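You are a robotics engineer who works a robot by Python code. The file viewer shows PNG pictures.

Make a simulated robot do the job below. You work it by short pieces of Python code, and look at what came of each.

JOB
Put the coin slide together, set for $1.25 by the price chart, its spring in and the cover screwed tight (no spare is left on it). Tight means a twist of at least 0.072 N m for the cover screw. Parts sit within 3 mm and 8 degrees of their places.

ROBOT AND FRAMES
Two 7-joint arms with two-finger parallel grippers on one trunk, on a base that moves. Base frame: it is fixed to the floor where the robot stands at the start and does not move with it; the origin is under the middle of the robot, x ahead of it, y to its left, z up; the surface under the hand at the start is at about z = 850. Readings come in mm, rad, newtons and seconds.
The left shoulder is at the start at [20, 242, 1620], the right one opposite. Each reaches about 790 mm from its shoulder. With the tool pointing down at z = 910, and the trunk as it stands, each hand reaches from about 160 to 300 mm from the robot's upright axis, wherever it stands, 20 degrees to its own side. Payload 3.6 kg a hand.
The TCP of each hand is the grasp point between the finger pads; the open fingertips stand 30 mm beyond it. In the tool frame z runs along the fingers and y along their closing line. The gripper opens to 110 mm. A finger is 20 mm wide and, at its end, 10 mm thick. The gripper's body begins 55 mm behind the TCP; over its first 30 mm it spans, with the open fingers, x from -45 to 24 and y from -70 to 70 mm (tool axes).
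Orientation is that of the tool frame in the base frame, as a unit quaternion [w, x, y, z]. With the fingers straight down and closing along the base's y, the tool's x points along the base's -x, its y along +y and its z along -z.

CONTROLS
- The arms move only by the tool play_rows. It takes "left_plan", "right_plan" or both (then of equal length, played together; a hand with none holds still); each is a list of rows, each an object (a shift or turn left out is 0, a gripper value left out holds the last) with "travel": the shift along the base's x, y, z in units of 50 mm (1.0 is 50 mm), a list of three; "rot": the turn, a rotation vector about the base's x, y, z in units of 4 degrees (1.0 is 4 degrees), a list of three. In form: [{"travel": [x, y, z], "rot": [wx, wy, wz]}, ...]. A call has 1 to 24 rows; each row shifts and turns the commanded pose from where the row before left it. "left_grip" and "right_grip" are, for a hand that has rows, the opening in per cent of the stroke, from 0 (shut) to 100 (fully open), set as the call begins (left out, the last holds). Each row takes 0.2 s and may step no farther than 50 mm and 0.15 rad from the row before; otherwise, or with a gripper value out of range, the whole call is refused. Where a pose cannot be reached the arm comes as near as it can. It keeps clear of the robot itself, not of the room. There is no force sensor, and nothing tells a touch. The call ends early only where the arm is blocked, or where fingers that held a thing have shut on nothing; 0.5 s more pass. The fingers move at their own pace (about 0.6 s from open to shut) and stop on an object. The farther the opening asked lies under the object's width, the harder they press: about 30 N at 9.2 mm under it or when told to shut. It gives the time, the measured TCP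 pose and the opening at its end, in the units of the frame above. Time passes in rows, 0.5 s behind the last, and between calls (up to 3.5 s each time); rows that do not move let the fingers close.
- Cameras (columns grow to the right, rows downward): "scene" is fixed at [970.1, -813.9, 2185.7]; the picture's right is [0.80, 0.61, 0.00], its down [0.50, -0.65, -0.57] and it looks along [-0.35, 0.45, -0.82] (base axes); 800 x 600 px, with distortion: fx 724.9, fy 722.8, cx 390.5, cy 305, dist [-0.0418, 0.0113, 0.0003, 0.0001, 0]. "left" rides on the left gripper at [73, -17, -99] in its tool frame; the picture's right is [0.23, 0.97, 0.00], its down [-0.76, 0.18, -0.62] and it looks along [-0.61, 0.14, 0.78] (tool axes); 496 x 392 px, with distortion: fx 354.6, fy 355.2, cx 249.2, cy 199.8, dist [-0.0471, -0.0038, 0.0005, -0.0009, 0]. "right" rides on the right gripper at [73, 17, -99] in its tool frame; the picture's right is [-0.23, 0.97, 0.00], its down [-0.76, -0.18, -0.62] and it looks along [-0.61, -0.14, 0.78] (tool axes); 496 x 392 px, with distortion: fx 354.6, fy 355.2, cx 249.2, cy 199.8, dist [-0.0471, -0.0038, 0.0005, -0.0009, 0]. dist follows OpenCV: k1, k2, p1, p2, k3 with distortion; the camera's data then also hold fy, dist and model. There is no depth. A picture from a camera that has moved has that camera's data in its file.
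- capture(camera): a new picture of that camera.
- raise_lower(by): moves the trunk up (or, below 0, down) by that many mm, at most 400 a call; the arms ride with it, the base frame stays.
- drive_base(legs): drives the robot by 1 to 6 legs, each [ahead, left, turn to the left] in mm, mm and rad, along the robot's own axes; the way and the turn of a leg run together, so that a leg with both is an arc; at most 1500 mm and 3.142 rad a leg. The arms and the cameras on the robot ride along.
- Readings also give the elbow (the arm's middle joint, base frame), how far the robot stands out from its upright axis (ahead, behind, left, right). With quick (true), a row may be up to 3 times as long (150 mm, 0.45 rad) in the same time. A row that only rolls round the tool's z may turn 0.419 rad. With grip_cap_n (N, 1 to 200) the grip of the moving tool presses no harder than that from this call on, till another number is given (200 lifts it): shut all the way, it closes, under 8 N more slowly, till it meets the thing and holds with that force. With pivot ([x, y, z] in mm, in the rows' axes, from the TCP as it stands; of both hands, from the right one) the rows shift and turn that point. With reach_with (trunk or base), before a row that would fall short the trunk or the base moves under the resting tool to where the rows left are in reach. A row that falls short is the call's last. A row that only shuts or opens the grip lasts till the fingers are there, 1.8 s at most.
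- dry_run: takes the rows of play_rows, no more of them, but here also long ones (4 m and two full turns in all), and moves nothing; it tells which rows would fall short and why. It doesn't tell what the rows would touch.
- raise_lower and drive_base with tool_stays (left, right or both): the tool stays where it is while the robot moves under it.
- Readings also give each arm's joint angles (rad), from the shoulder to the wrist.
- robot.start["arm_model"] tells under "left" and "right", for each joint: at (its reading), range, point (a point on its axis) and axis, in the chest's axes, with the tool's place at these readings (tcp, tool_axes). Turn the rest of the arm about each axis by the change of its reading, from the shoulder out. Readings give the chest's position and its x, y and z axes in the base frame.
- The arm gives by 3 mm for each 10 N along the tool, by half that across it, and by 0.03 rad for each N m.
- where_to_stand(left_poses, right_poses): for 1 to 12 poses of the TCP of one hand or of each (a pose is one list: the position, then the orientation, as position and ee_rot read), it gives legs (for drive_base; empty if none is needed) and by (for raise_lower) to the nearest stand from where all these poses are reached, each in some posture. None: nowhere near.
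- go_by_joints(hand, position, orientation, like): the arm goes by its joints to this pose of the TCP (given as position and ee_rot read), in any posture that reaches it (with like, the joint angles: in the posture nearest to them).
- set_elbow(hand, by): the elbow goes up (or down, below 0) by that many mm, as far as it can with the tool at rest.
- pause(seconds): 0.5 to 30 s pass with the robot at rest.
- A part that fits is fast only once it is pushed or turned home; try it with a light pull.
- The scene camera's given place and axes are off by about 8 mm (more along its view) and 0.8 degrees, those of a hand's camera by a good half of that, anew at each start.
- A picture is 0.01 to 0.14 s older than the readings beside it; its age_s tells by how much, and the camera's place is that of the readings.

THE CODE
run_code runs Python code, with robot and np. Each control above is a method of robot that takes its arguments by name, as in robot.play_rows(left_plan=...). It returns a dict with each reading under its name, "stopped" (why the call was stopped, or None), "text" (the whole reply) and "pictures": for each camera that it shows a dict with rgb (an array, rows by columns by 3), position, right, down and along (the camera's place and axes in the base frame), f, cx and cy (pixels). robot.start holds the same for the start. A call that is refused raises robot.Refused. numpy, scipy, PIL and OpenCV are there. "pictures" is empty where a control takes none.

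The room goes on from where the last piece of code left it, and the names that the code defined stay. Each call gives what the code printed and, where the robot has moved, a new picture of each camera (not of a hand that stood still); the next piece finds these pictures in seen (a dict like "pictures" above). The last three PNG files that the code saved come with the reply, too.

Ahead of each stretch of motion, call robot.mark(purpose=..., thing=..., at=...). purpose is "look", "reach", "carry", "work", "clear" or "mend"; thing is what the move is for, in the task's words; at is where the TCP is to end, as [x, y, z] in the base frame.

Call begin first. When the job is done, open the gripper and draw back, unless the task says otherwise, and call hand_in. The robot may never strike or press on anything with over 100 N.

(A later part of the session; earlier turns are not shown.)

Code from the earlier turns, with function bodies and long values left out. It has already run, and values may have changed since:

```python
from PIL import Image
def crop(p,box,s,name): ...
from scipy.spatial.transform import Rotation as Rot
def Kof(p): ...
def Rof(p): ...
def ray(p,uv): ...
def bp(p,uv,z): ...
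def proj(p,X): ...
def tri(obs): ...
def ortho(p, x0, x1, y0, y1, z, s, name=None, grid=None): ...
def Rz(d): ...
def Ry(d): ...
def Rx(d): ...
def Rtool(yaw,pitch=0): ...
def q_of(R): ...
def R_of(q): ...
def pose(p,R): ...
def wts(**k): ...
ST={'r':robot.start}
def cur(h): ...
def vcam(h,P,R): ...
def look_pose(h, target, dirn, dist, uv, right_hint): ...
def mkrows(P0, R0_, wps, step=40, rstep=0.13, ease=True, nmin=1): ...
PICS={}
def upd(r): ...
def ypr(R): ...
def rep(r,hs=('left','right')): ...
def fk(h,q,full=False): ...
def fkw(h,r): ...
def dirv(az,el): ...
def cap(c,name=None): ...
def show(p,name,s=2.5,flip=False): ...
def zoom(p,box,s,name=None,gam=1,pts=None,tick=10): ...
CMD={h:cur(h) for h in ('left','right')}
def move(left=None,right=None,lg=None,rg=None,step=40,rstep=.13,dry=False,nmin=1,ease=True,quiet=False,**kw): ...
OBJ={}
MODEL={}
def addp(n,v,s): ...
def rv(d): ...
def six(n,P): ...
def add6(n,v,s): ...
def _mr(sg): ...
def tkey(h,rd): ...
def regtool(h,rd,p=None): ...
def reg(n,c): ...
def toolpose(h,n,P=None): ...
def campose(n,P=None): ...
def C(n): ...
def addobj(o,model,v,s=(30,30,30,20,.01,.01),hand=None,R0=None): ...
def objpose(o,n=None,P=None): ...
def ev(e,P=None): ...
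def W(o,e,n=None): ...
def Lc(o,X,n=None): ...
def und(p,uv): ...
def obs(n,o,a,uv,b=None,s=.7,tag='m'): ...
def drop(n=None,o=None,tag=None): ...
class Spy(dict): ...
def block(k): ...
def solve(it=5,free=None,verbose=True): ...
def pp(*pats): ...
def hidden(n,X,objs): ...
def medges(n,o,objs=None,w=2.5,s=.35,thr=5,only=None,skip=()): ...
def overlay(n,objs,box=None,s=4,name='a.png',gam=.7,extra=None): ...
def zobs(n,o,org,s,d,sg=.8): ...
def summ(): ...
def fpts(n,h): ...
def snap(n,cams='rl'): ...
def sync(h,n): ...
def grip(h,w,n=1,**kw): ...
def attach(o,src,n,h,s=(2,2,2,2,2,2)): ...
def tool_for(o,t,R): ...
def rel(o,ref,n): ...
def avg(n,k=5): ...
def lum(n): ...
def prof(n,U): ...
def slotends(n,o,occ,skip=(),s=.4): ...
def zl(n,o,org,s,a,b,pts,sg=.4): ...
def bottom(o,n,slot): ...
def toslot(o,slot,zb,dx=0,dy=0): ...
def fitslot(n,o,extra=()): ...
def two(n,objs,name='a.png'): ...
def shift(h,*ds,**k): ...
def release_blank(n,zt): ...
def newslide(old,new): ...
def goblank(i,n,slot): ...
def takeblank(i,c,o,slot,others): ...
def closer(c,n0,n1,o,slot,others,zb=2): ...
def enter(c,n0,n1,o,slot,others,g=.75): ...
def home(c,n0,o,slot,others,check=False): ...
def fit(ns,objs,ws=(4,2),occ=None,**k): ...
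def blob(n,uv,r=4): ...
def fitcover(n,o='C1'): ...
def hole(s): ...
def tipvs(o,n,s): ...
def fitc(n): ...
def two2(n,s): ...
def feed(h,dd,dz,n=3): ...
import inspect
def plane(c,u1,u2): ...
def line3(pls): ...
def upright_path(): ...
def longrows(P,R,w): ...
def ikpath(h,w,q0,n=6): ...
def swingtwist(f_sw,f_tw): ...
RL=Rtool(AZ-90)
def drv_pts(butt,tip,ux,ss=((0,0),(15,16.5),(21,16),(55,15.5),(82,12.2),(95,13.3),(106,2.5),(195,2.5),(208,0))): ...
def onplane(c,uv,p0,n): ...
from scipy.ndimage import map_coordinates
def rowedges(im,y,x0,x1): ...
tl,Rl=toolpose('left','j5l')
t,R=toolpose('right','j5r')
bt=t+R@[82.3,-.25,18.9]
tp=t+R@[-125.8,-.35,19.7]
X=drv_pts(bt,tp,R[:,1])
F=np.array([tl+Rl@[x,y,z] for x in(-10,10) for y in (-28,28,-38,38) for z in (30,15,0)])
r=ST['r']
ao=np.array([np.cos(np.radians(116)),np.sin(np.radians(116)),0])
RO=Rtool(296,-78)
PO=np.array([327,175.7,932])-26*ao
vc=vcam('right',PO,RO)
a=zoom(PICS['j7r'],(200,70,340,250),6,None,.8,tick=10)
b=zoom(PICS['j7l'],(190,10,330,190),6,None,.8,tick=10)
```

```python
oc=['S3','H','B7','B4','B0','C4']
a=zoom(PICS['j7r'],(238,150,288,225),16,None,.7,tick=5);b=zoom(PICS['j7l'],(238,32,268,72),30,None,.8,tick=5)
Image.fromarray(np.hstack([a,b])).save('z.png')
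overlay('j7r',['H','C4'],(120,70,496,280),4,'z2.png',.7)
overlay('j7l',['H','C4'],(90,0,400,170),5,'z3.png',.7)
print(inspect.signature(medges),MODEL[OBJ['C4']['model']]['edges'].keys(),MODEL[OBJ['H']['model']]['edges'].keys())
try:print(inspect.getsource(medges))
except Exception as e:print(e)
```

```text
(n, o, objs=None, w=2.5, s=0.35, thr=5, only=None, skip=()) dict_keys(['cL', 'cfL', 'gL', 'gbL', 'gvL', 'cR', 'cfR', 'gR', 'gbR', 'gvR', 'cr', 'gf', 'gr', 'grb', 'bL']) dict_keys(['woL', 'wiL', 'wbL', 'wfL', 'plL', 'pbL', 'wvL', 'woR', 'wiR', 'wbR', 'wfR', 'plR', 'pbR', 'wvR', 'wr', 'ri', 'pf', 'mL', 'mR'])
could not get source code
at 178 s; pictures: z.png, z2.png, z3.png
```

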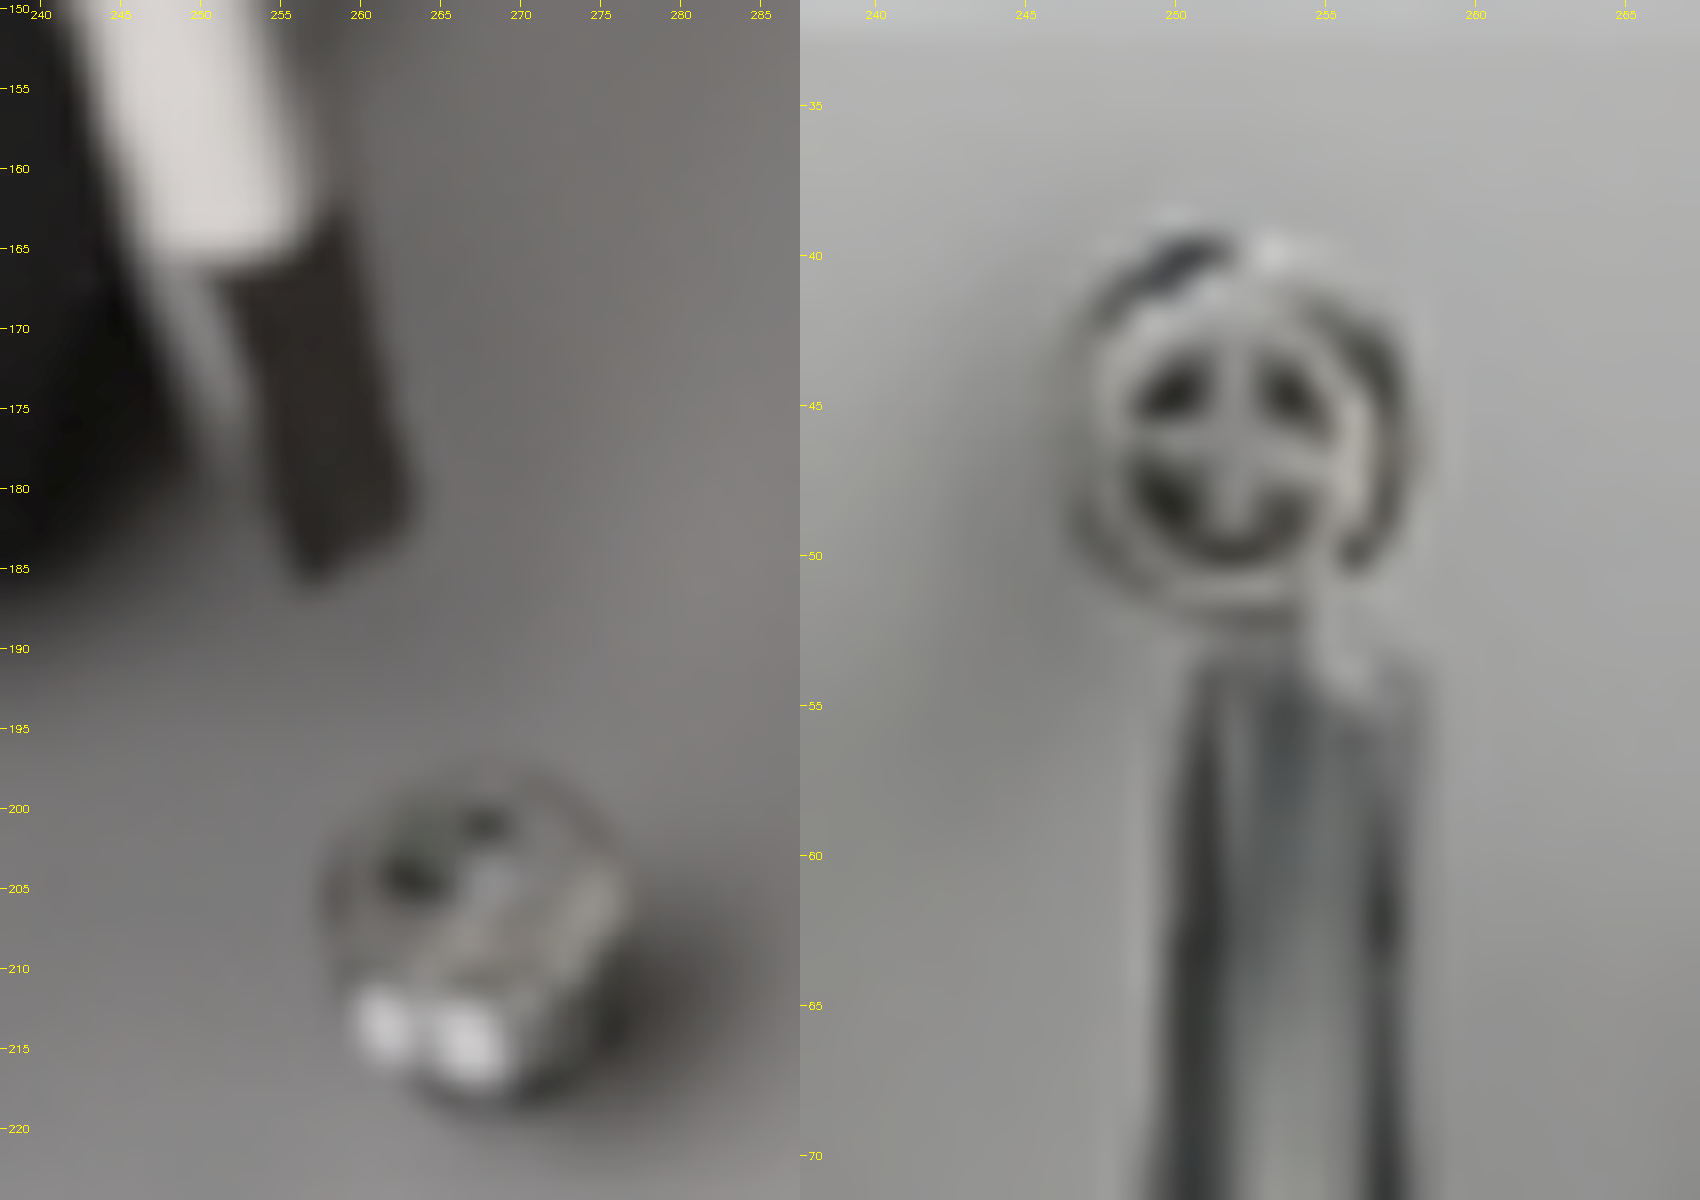

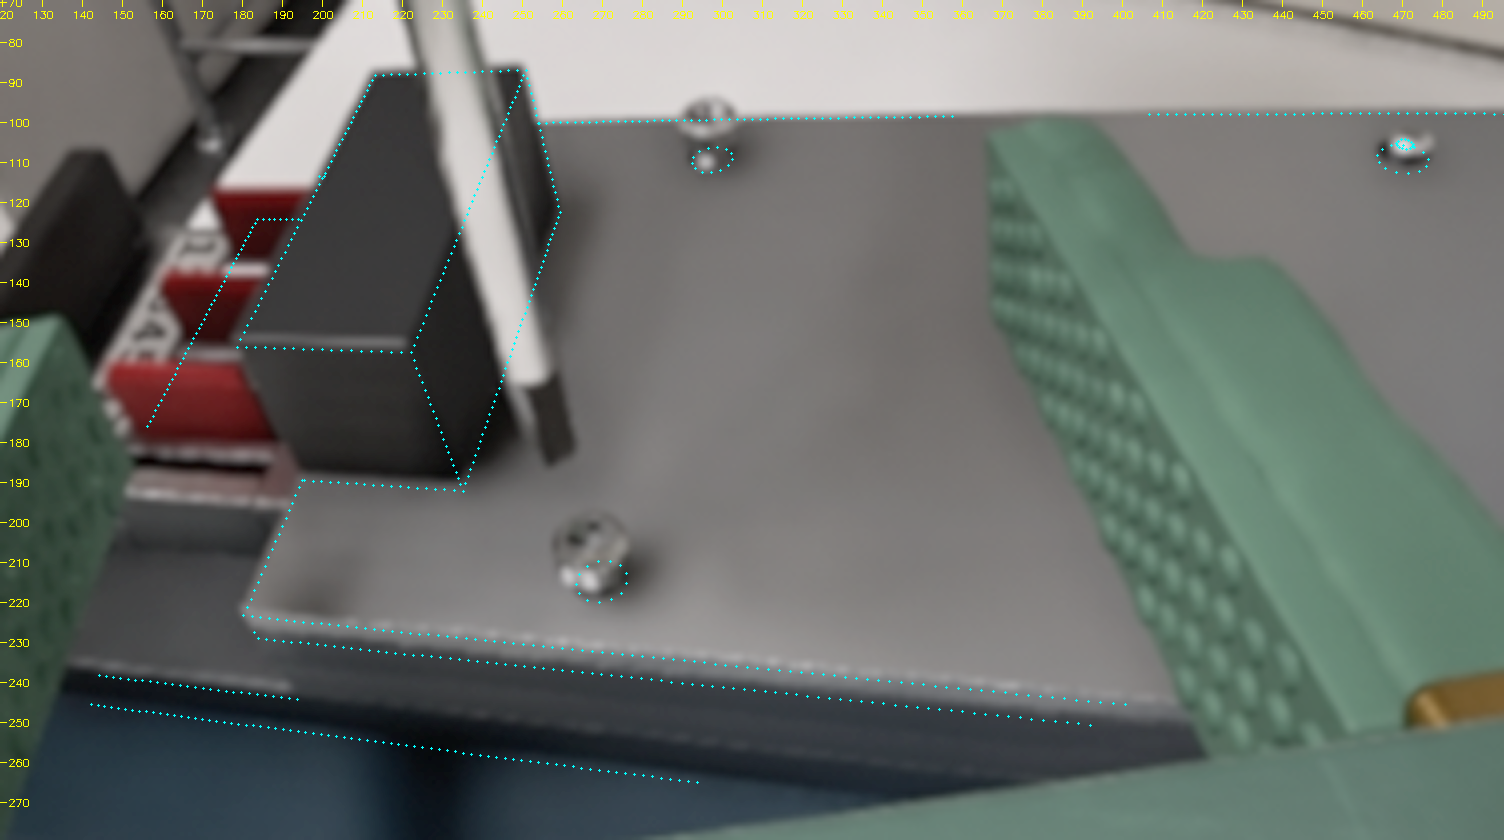

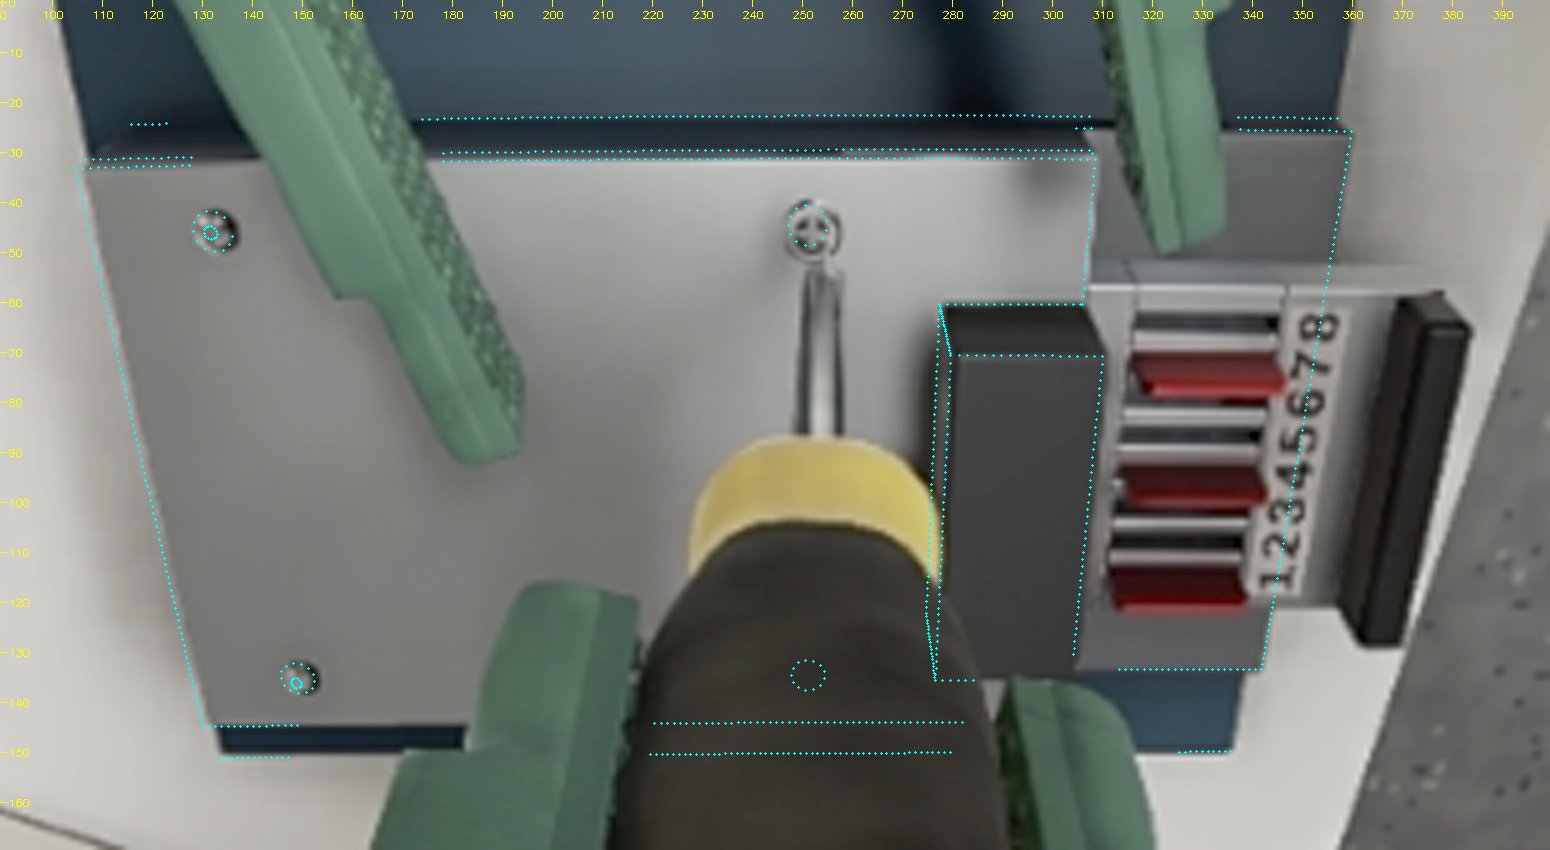

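```python
def fitw(n,cams='rl',ws=(3.5,2)):
    for w in ws:
        for c in cams:
            medges(n+c,'C4',oc,w=w,skip=['bL','grb','gbL','gbR','gr'])
            medges(n+c,'H',oc,w=w,only='wo.|wf.|pl.|pf')
        solve(3,verbose=False)
fitw('j7')
for h,c in (('left','l'),('right','r')):print(h,toolpose(h,'j7'+c)[0],ypr(toolpose(h,'j7'+c)[1]))
cr,cl=C('j7r'),C('j7l')
HA,e=tri([(cr,(266.7,204.0)),(cl,(251.9,46.6)),(C('j0r'),(423.6,76.2))]);print('head A',HA,e)
HB,e=tri([(cr,(296.2,97.5)),(C('j0r'),(252.2,111.0)),(C('j4l'),(368.7,89.6))]);print('head B',HB,e)
print(hole(-1),hole(1))
tl,Rl=toolpose('left','j7l')
for u in ((254.2,50.5),(254.2,51.5),(254.2,52.5)):
    T,e=tri([(cr,(258.3,186)),(cl,u)]);print('tip',T,e,Rl.T@(T-tl))
for L in (174,176,178):
    T=onplane(cr,(258.3,186),tl+L*Rl[:,2],Rl[:,2]);print(L,T,Rl.T@(T-tl),proj(cl,T))
T=onplane(cr,(258.3,186),tl+176*Rl[:,2],Rl[:,2])
X=drv_pts(tl+Rl@[0,0,-32],T,Rl[:,0],ss=((21,15.5),(78,12.2),(95,13),(120,2.8),(140,2.8),(160,2.8),(180,2.8),(194,2.8),(208,0)))
overlay('j7r',['H','C4'],(170,0,330,230),5,'z.png',.7,extra=X)
overlay('j7l',['H','C4'],(200,20,320,190),7,'z2.png',.7,extra=X)
```

```text
left [ 330.09  175.43 1081.66] [85.76 -0.14  0.13]
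right [338.5  151.81 933.59] [-62.72 -78.17   1.44]
head A [327.45 175.5  894.16] [[-0.1, 0.5], [-0.1, 0.4], [0.2, 0.2]]
head B [315.43 254.14 894.23] [[-0.1, 1.2], [1.3, 0.0], [0.6, 0.9]]
[326.94 175.53 886.36] [314.57 254.63 886.39]
tip [326.26 174.35 908.24] [[-0.7, 0.4], [-0.4, 0.3]] [  0.94   3.35 173.43]
tip [325.95 175.14 907.39] [[-0.3, 0.2], [-0.2, 0.1]] [  0.16   3.71 174.28]
tip [325.64 175.95 906.53] [[0.1, -0.1], [0.1, -0.0]] [ -0.61   4.08 175.13]
174 [326.2  175.06 907.67] [  0.23   3.46 174.  ] [253.72  51.58]
176 [325.15 176.55 905.67] [ -1.19   4.61 176.  ] [254.74  53.05]
178 [324.11 178.05 903.66] [ -2.6    5.75 178.  ] [255.73  54.49]
at 178 s; pictures: z.png, z2.png
```

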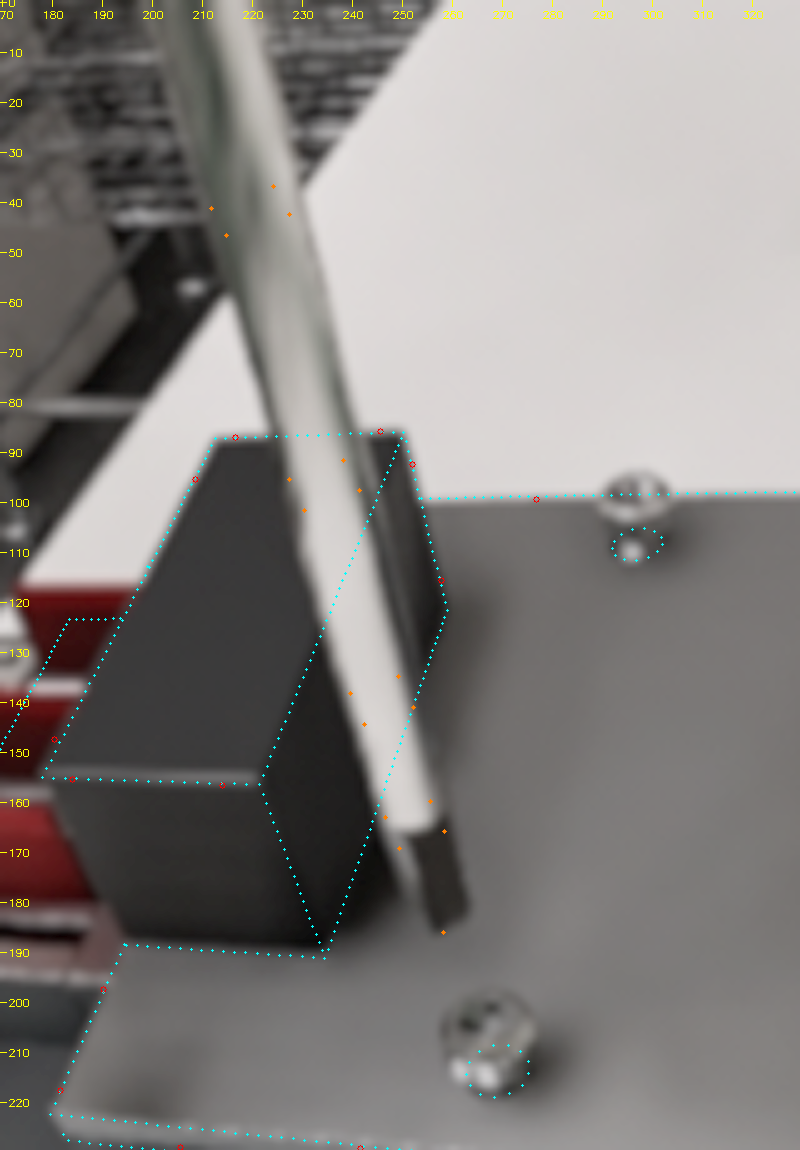

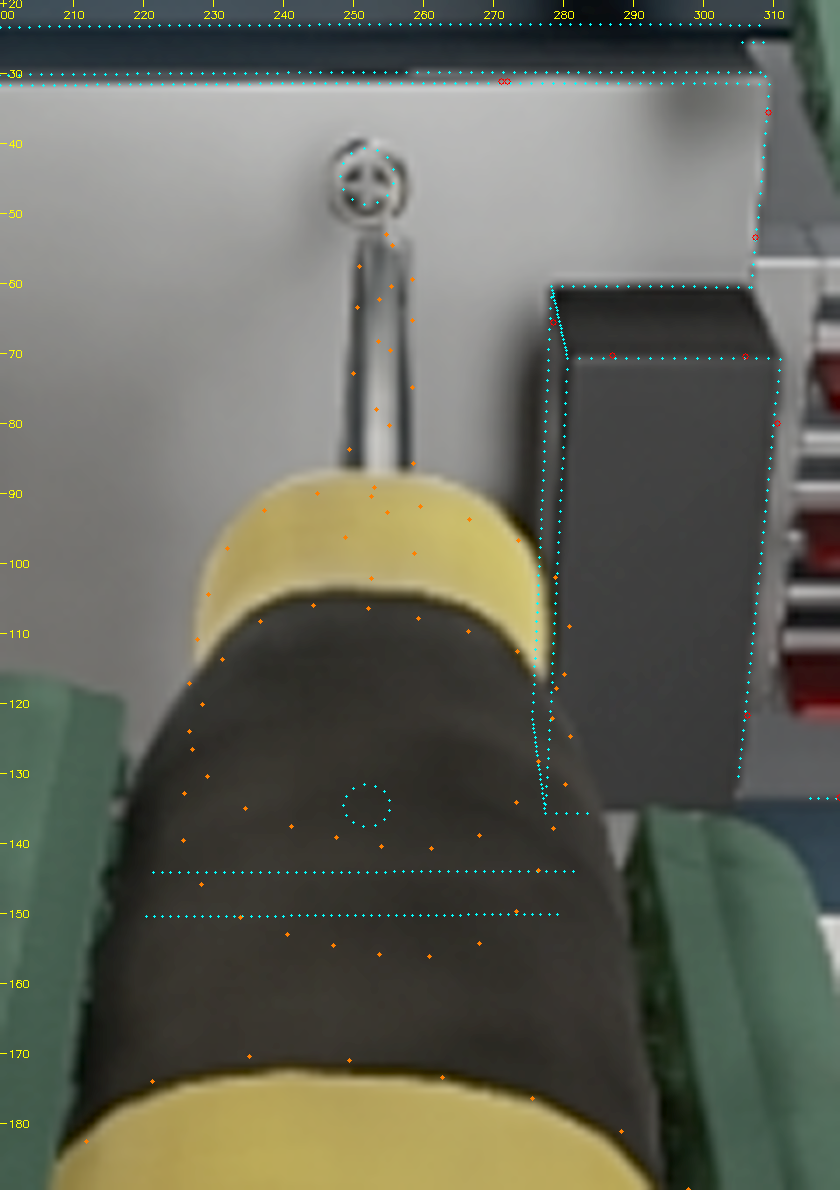

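```python
tipT=np.array([0,3.8,175.]);axT=tipT-[0,0,-20];axT/=np.linalg.norm(axT)
RDv=Rot.align_vectors([axT],[[0,0,1]])[0].as_matrix()
def ltool(T,yaw):
    R=Rtool(yaw)@RDv.T;return np.array(T,float)-R@tipT,R
def tipof(P,R):return np.array(P)+R@tipT
TC=tipof(*CMD['left']);TA=tipof(*toolpose('left','j7l'));print(TC,TA)
HA=np.array([327.4,175.5,894.1]);HB=np.array([315.1,254.3,894.1])
TC=TC+(HA+[0,0,3]-TA);YW=93.
robot.mark(purpose='work',thing='cover screw',at=[329,176,1066])
move(left=[ltool(TC,YW)],step=6,rstep=.07)
def look(n,HH=None,k=4,box=None):
    HH=HA if HH is None else HH
    snap(n,'rl');avg(n+'r',k);avg(n+'l',k);fitw(n,'l')
    tl,Rl=toolpose('left',n+'l');T=tipof(tl,Rl);print(n,'tip-head',T-HH,'ypr',ypr(Rl@RDv),'cmd-head',tipof(*CMD['left'])-HH,'q7',ST['r']['left_joint angles'][6],'w',ST['r']['left_gripper_width'])
    u=proj(C('j7r'),HH).astype(int)
    a=zoom(PICS[n+'r'],(u[0]-28,u[1]-40,u[0]+22,u[1]+22),14,None,.7,tick=5,pts=proj(C('j7r'),[T,HH]));b=zoom(PICS[n+'l'],(238,34,269,65),28,None,.8,tick=5,pts=proj(C(n+'l'),[T,HH]))
    Image.fromarray(np.hstack([a,b])).save(n+'.png');return T
T=look('j8')
```

```text
[323.21 175.97 907.  ] [325.87 175.31 906.67]
t 178.7 stopped None base [37.5, -100.2, 0.794] chest [56.4, -79.1, 1286.2]
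  left [328.5, 176.9, 1071.4] [93.    0.06 -0.89] w 29.3 q [1.758, 0.18, -1.77, 1.733, 2.133, -1.634, 2.852]
  err [ 3.38  0.73 -1.07] fk err [ 1.45  0.6  -0.85] rot [0.05 0.23 0.  ]
j8 tip-head [-0.63  0.93  2.64] ypr [92.89  0.08  0.23] cmd-head [-2.66  0.65  3.33] q7 2.852 w 29.3
at 179 s; pictures: scene, left, j8.png
```

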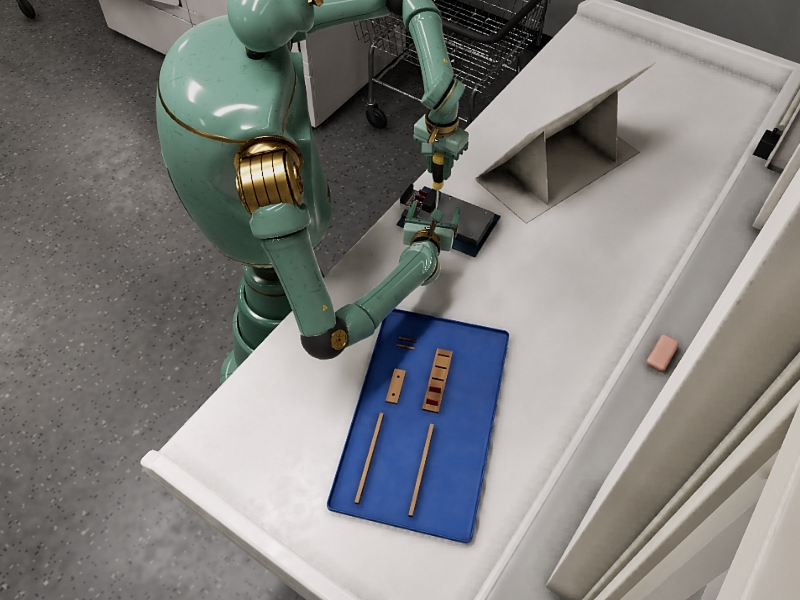

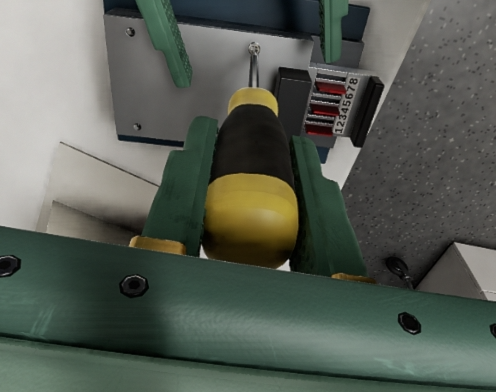

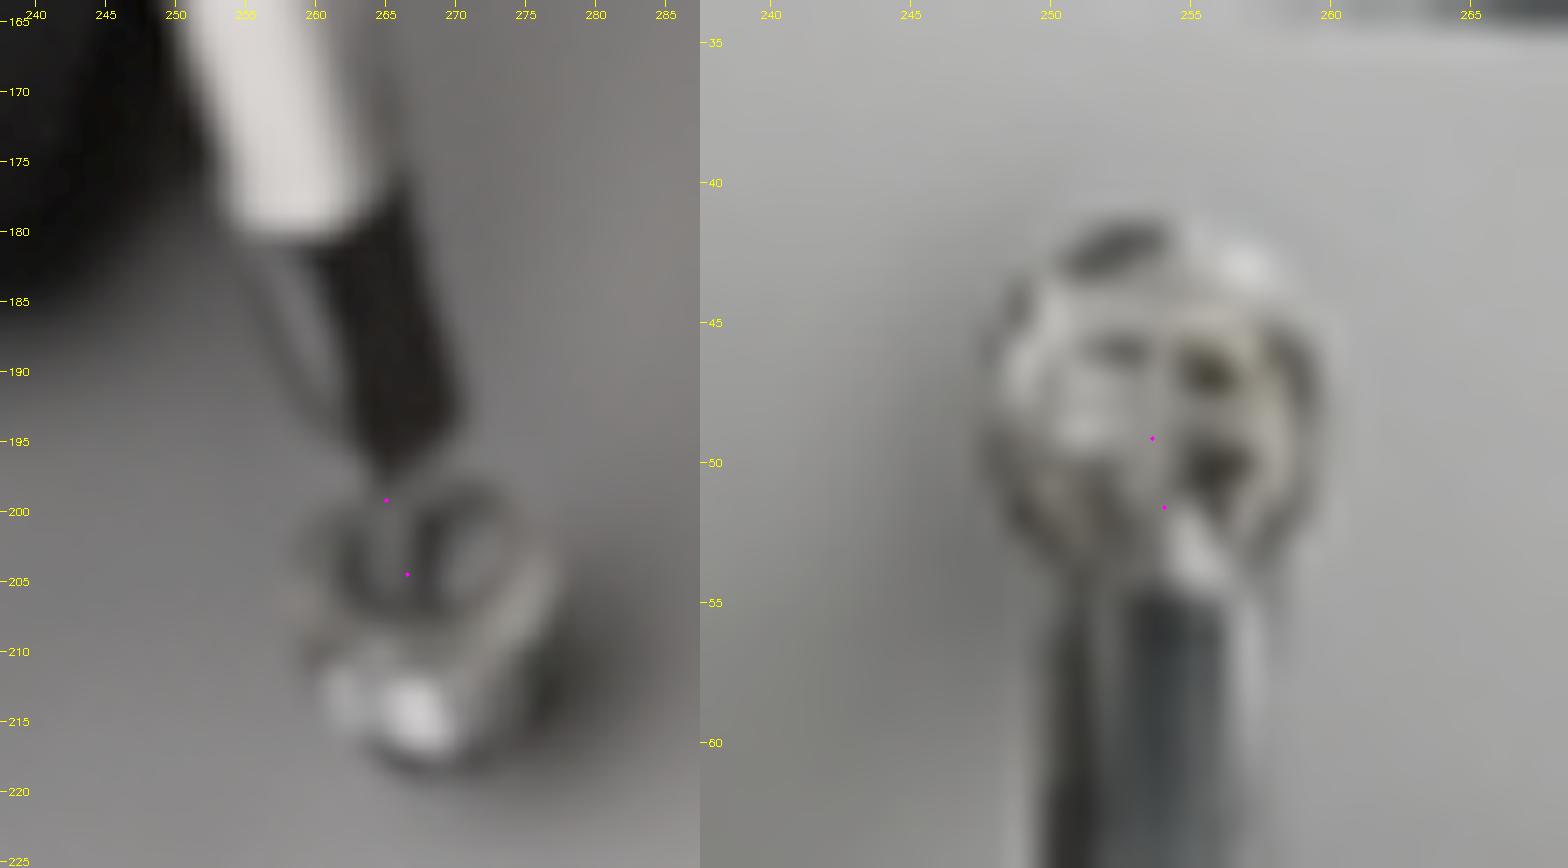

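```python
T1=TC+[.45,-.65,-1.5];TC=T1+[0,0,-6]
move(left=[ltool(T1,YW),ltool(TC,YW)],step=3,quiet=True)
T=look('j9')
```

```text
j9 tip-head [-0.14 -0.57 -2.75] ypr [92.82 -0.13  0.2 ] cmd-head [-2.21  0.   -4.17] q7 2.847 w 29.2
at 180 s; pictures: scene, left, j9.png
```

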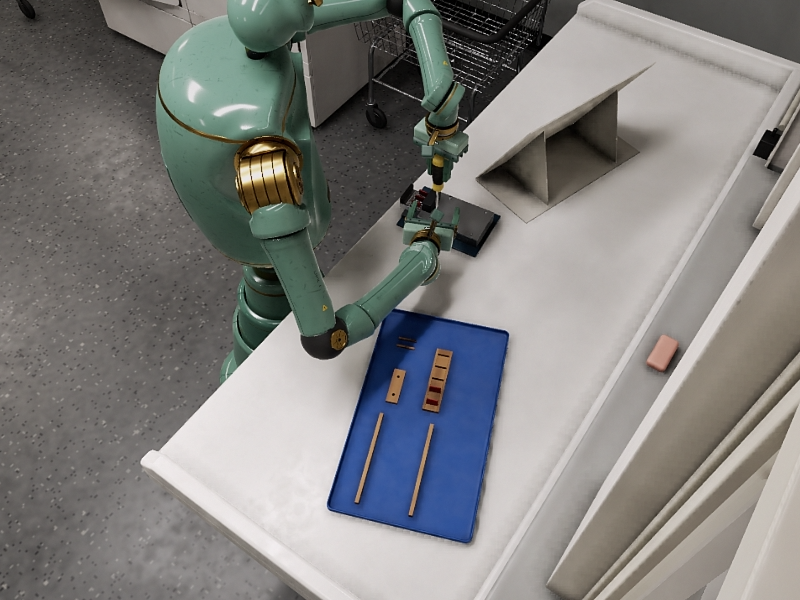

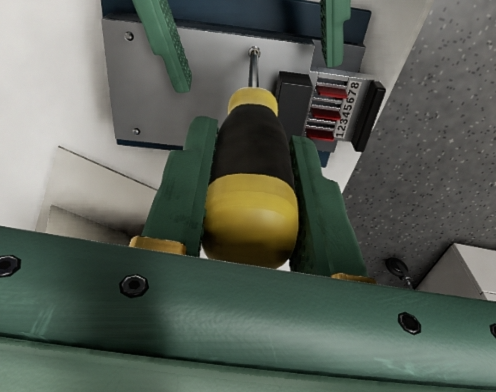

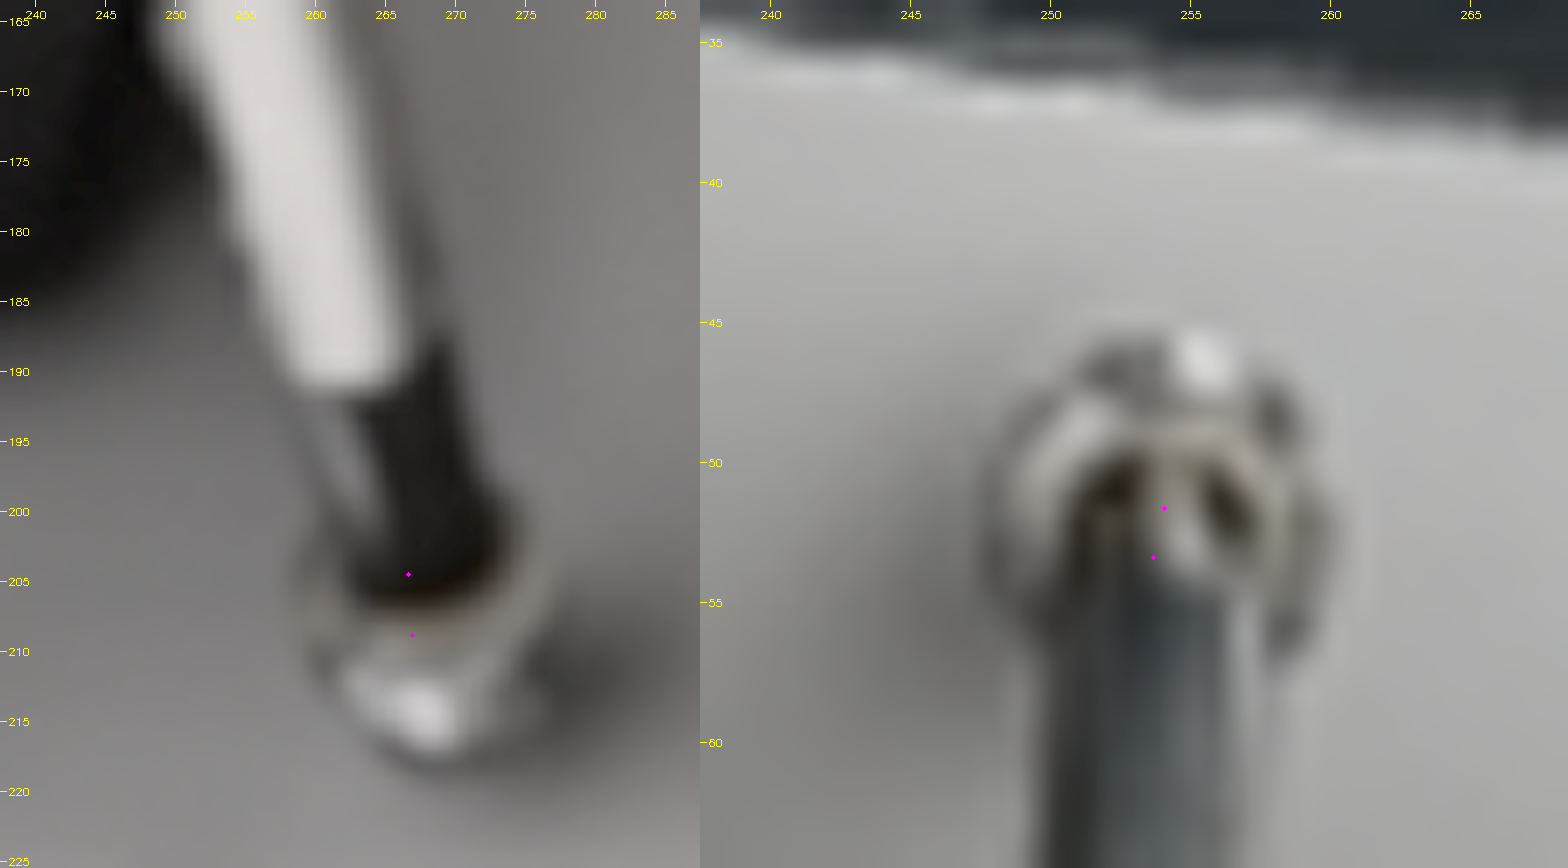

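```python
def rows_of(h,poses):
    return longrows(*CMD[h],poses)
def play(h,poses,**kw):
    rows=rows_of(h,poses)
    for i in range(0,len(rows),24):
        r=upd(robot.play_rows(**{h+'_plan':rows[i:i+24]},**kw))
        if r['stopped']:print(r['text']);CMD[h]=cur(h);return r
    CMD[h]=poses[-1]
    ex=[l for l in r['text'].split('\n') if ':' not in l or l.split(':')[0] not in r]
    if ex:print(ex)
    return r
def turnposes(T0,y0,T1,y1,dstep=17,Tpre=None):
    n=max(int(np.ceil(abs(y1-y0)/dstep+1)),2);w=np.ones(n);w[0]=w[-1]=.5;f=np.cumsum(w)/w.sum()
    T0=np.array(T0 if Tpre is None else Tpre,float)
    return [ltool(T0+(np.array(T1)-T0)*s,y0+(y1-y0)*s) for s in f]
T1=TC+[.8,0,-1.6]
try:
    r=play('left',turnposes(TC,YW,T1,YW-135,17,TC+[0,0,-1.2]));FAST=True
except robot.Refused as e:
    print('refused',e);FAST=False
    r=play('left',turnposes(TC,YW,T1,YW-135,8.4,TC+[0,0,-1.2]))
TC=T1;YW-=135;rep(r,['left'])
T=look('k1')
```

```text
t 182.0 stopped None base [37.5, -100.2, 0.794] chest [55.4, -79.8, 1286.6]
  left [329.1, 176.9, 1065.6] [-41.84  -0.06  -1.13] w 29.2 q [1.45, 0.176, -1.445, 1.698, 2.115, -2.08, 0.682]
k1 tip-head [ 1.26  0.47 -3.42] ypr [-41.88  -0.06   0.01] cmd-head [-1.41  0.   -5.77] q7 0.682 w 29.2
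at 182 s; pictures: scene, left, k1.png
```

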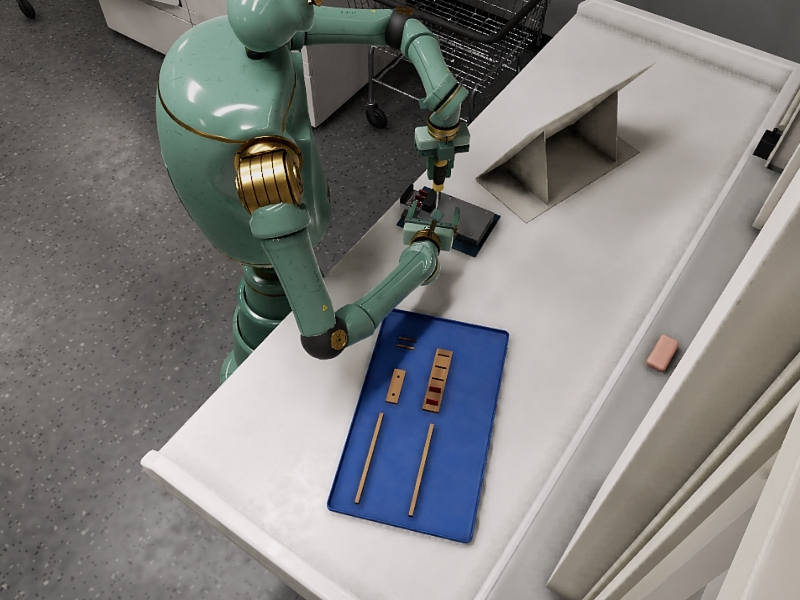

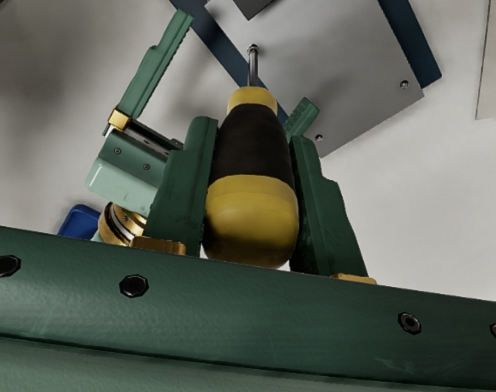

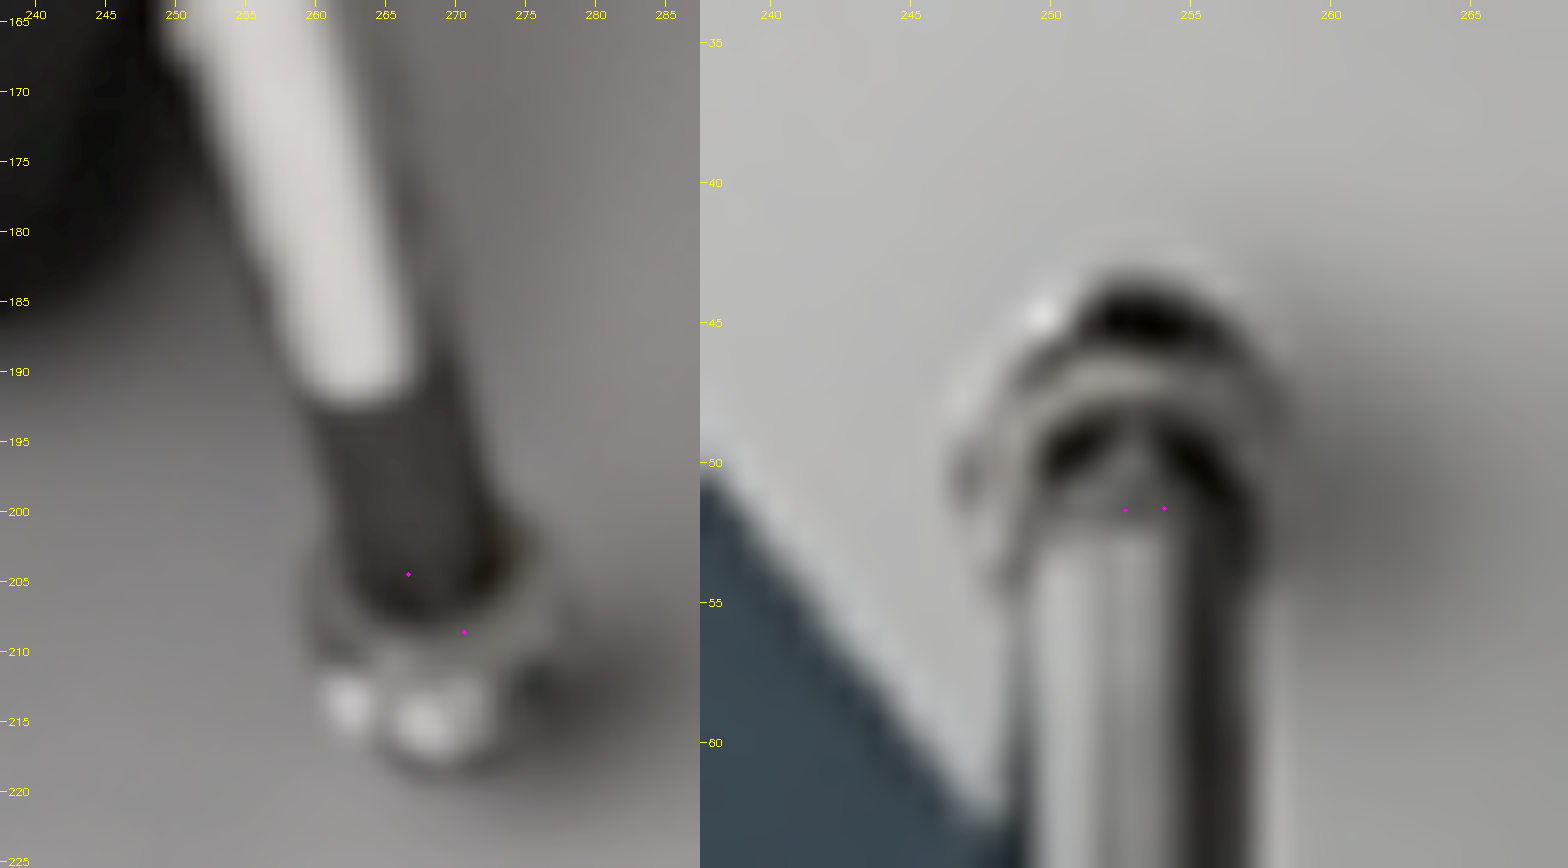

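```python
def settip(v):
    global tipT,axT,RDv
    tipT=np.array(v,float);axT=tipT-[0,0,-20];axT/=np.linalg.norm(axT);RDv=Rot.align_vectors([axT],[[0,0,1]])[0].as_matrix()
def tipin(n,HH):
    tl,Rl=toolpose('left',n+'l');T=tipof(tl,Rl);return Rl.T@(np.r_[HH[:2],T[2]]-tl)
def ymask(n):
    im=PICS[n+'l']['rgb'].astype(float);s=im.sum(2)+30;return np.clip(((im[...,0]+im[...,1])/2-im[...,2])/s/.12,0,1)
def handle(n):
    m=ymask(n);g=PICS[n+'l']['rgb'].astype(float)[...,0]
    def edge(v):
        d=np.abs(np.gradient(v));i=np.argmax(d[1:-1])+1;return i+.5*(d[i-1]-d[i+1])/(d[i-1]-2*d[i]+d[i+1])
    neck=98+edge(g[98:112,246:256].mean(1));bt=166+edge(g[166:188,238:252].mean(1));top=82+edge(m[82:93,248:258].mean(1))
    w=m[92:102,220:285];cx=220+(w.sum(0)@np.arange(65))/w.sum()
    return np.round([top,neck,bt,cx],2)
for n in ('j7','j8','j9','k1'):print(n,handle(n),tipin(n,HA))
settip(tipin('k1',HA));TC=tipof(*CMD['left']);print(TC-HA)
T1=TC+[0,0,-1.0]
ps=turnposes(TC,YW,T1,-267,19)
print(robot.dry_run(left_plan=rows_of('left',ps))['text'])
```

```text
j7 [ 86.75 103.62 172.98 253.19] [ -0.27   2.2  175.  ]
j8 [ 87.12 103.63 173.   252.87] [  1.     3.19 175.01]
j9 [ 86.86 103.38 173.18 252.89] [ -0.57   3.63 175.  ]
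k1 [ 84.7  102.98 174.16 251.32] [  0.63   2.61 175.02]
[-2.68 -0.46 -5.77]
every row is in reach
at 182 s; pictures: scene
```

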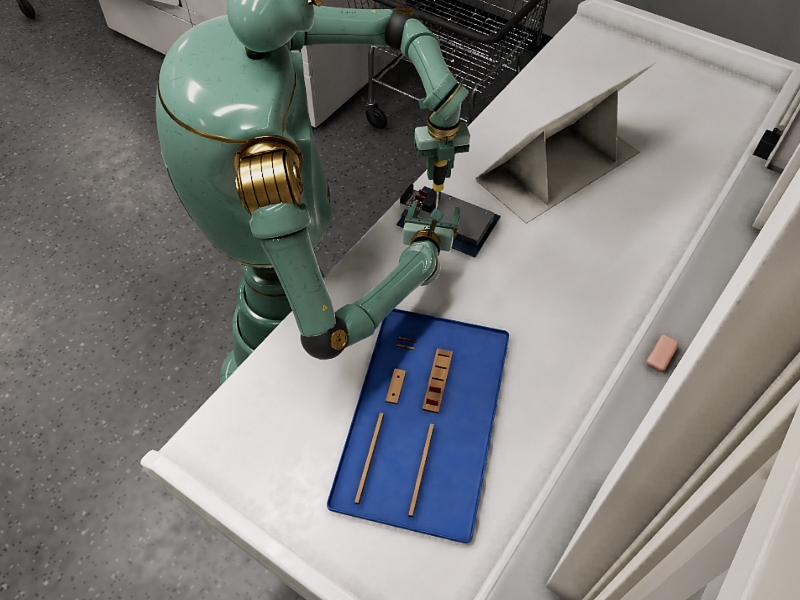

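```python
r=play('left',ps);TC=T1;YW=-267;rep(r,['left'])
T=look('k2');print(handle('k2'),tipin('k2',HA))
```

```text
t 185.1 stopped None base [37.5, -100.1, 0.794] chest [55.2, -80.0, 1286.7]
  left [326.8, 174.8, 1066.0] [93.    0.07 -0.41] w 28.9 q [1.159, 0.099, -1.126, 1.723, 2.185, -2.623, -2.962]
k2 tip-head [-1.16 -0.29 -3.24] ypr [93.02 -0.01  0.23] cmd-head [-2.68 -0.46 -6.77] q7 -2.962 w 28.9
[ 86.35 103.02 174.35 251.56] [  0.4    1.44 175.04]
at 185 s; pictures: scene, left, k2.png
```

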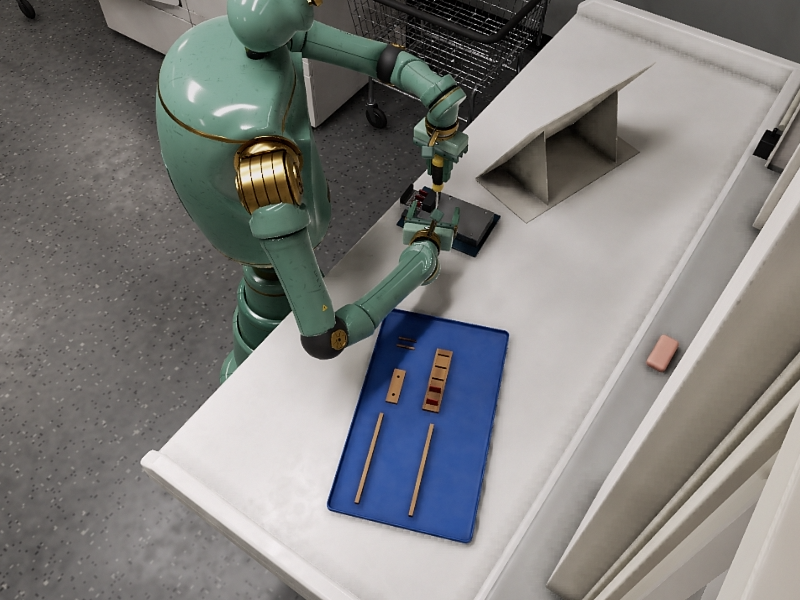

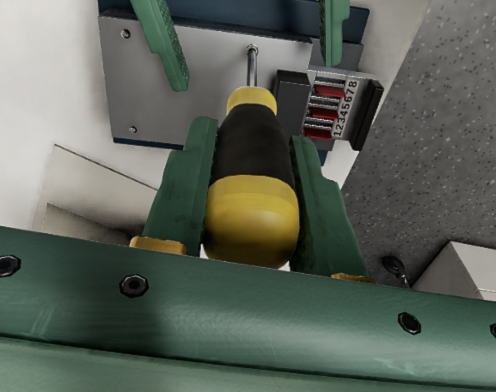

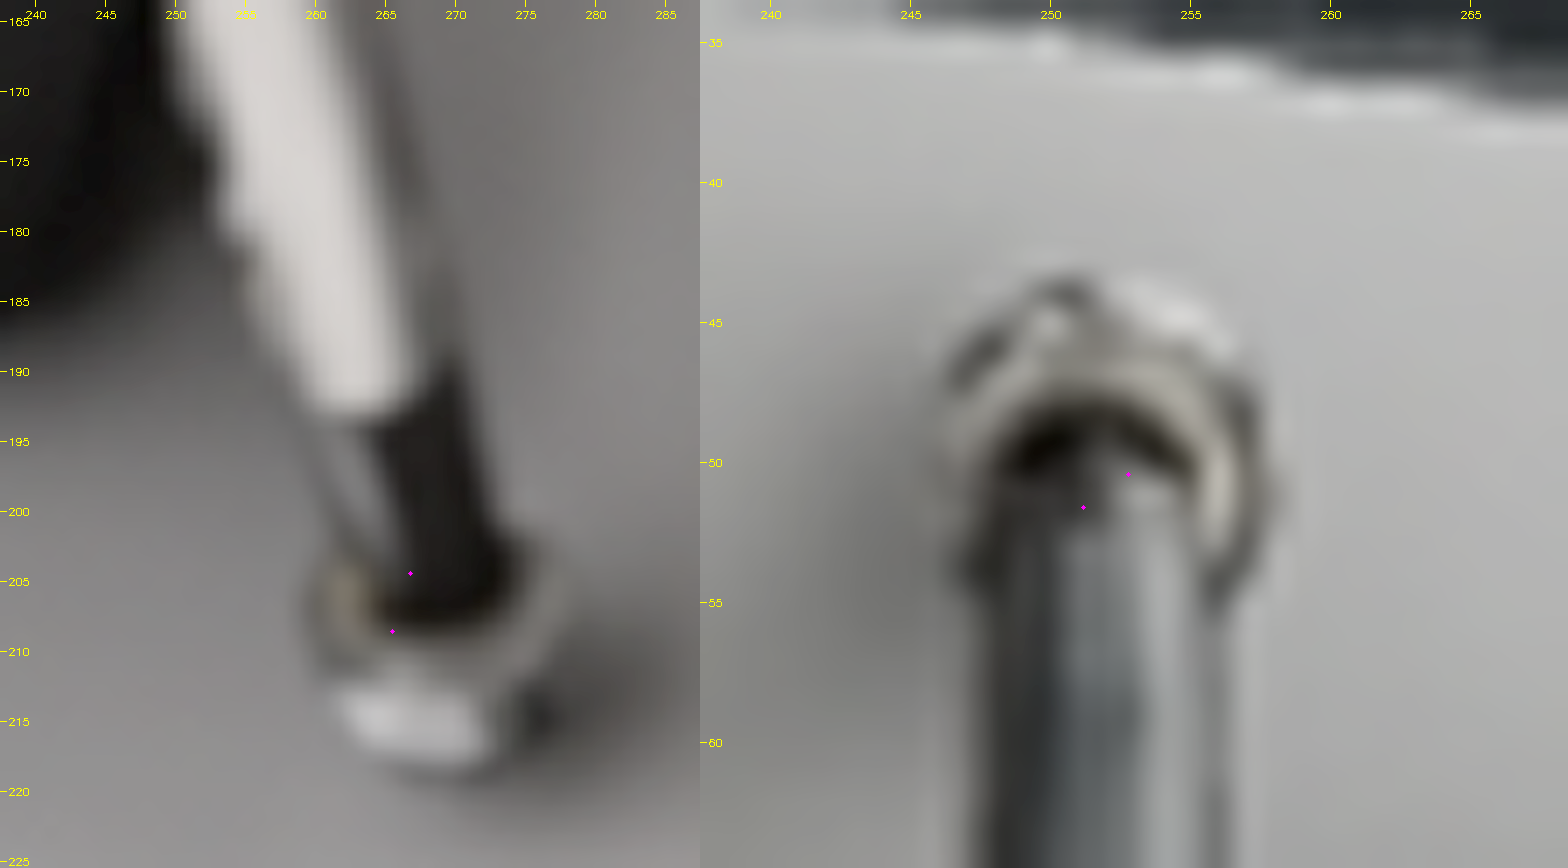

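```python
from scipy.optimize import minimize
def reg2(a,b,box,init=(0,0)):
    A=PICS[a]['rgb'].astype(float).mean(2);B=PICS[b]['rgb'].astype(float).mean(2)
    x0,y0,x1,y1=box;yy,xx=np.mgrid[y0:y1,x0:x1];t=A[y0:y1,x0:x1].ravel()
    def f(d):return -np.corrcoef(t,map_coordinates(B[y0-20:y1+20,x0-20:x1+20],[yy-y0+20+d[1],xx-x0+20+d[0]],order=3,mode='nearest').ravel())[0,1]
    r=minimize(f,np.array(init,float),method='Nelder-Mead',options=dict(xatol=.02,fatol=1e-6,initial_simplex=np.array(init)+np.array([[0,0],[1,0],[0,1.]])));return np.round(r.x,2),round(-r.fun,3)
def sunk(n,ref='j9'):
    g=reg2(ref+'r',n+'r',(175,150,235,235));e=reg2(ref+'r',n+'r',(280,88,312,118));s=reg2(ref+'r',n+'r',(255,184,272,197),(.5,1.5));h=reg2(ref+'r',n+'r',(257,202,280,219),(.5,1.5))
    print(n,'gate',g,'B',e,'shaft',s,'head',h)
for n in ('j8','k1','k2'):sunk(n)
print(proj(C('j7r'),[HA,HA-[0,0,1],np.r_[HA[:2],886.3]]))
def ring(c,r,n=24):
    t=np.linspace(0,2*np.pi,n,endpoint=False);return np.array(c)+np.c_[r*np.cos(t),r*np.sin(t),0*t]
fitw('k2','r')
c=C('k2r')
a=zoom(PICS['k2r'],(248,185,288,228),20,None,.7,tick=5,pts=proj(c,np.vstack([ring(np.r_[HA[:2],886.3],4.25),ring(HA-[0,0,1],4.25)])))
b=zoom(PICS['k2r'],(276,80,316,123),20,None,.7,tick=5,pts=proj(c,np.vstack([ring(np.r_[HB[:2],886.3],4.25),ring(HB,4.25)])))
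Image.fromarray(np.hstack([a,b])).save('z.png')
```

```text
j8 gate (array([-0.52,  0.15]), np.float64(0.995)) B (array([-0.42, -0.03]), np.float64(0.996)) shaft (array([ -2.92, -10.95]), np.float64(0.978)) head (array([-1.03,  0.25]), np.float64(0.9))
k1 gate (array([0.29, 0.2 ]), np.float64(0.992)) B (array([0.27, 0.15]), np.float64(0.995)) shaft (array([0.87, 0.53]), np.float64(0.963)) head (array([0.04, 0.77]), np.float64(0.926))
k2 gate (array([0.5, 0.2]), np.float64(0.98)) B (array([0.52, 0.34]), np.float64(0.992)) shaft (array([0.77, 1.63]), np.float64(0.996)) head (array([0.53, 1.44]), np.float64(0.925))
[[266.79 204.49]
 [267.15 205.78]
 [269.57 214.29]]
at 185 s; pictures: z.png
```

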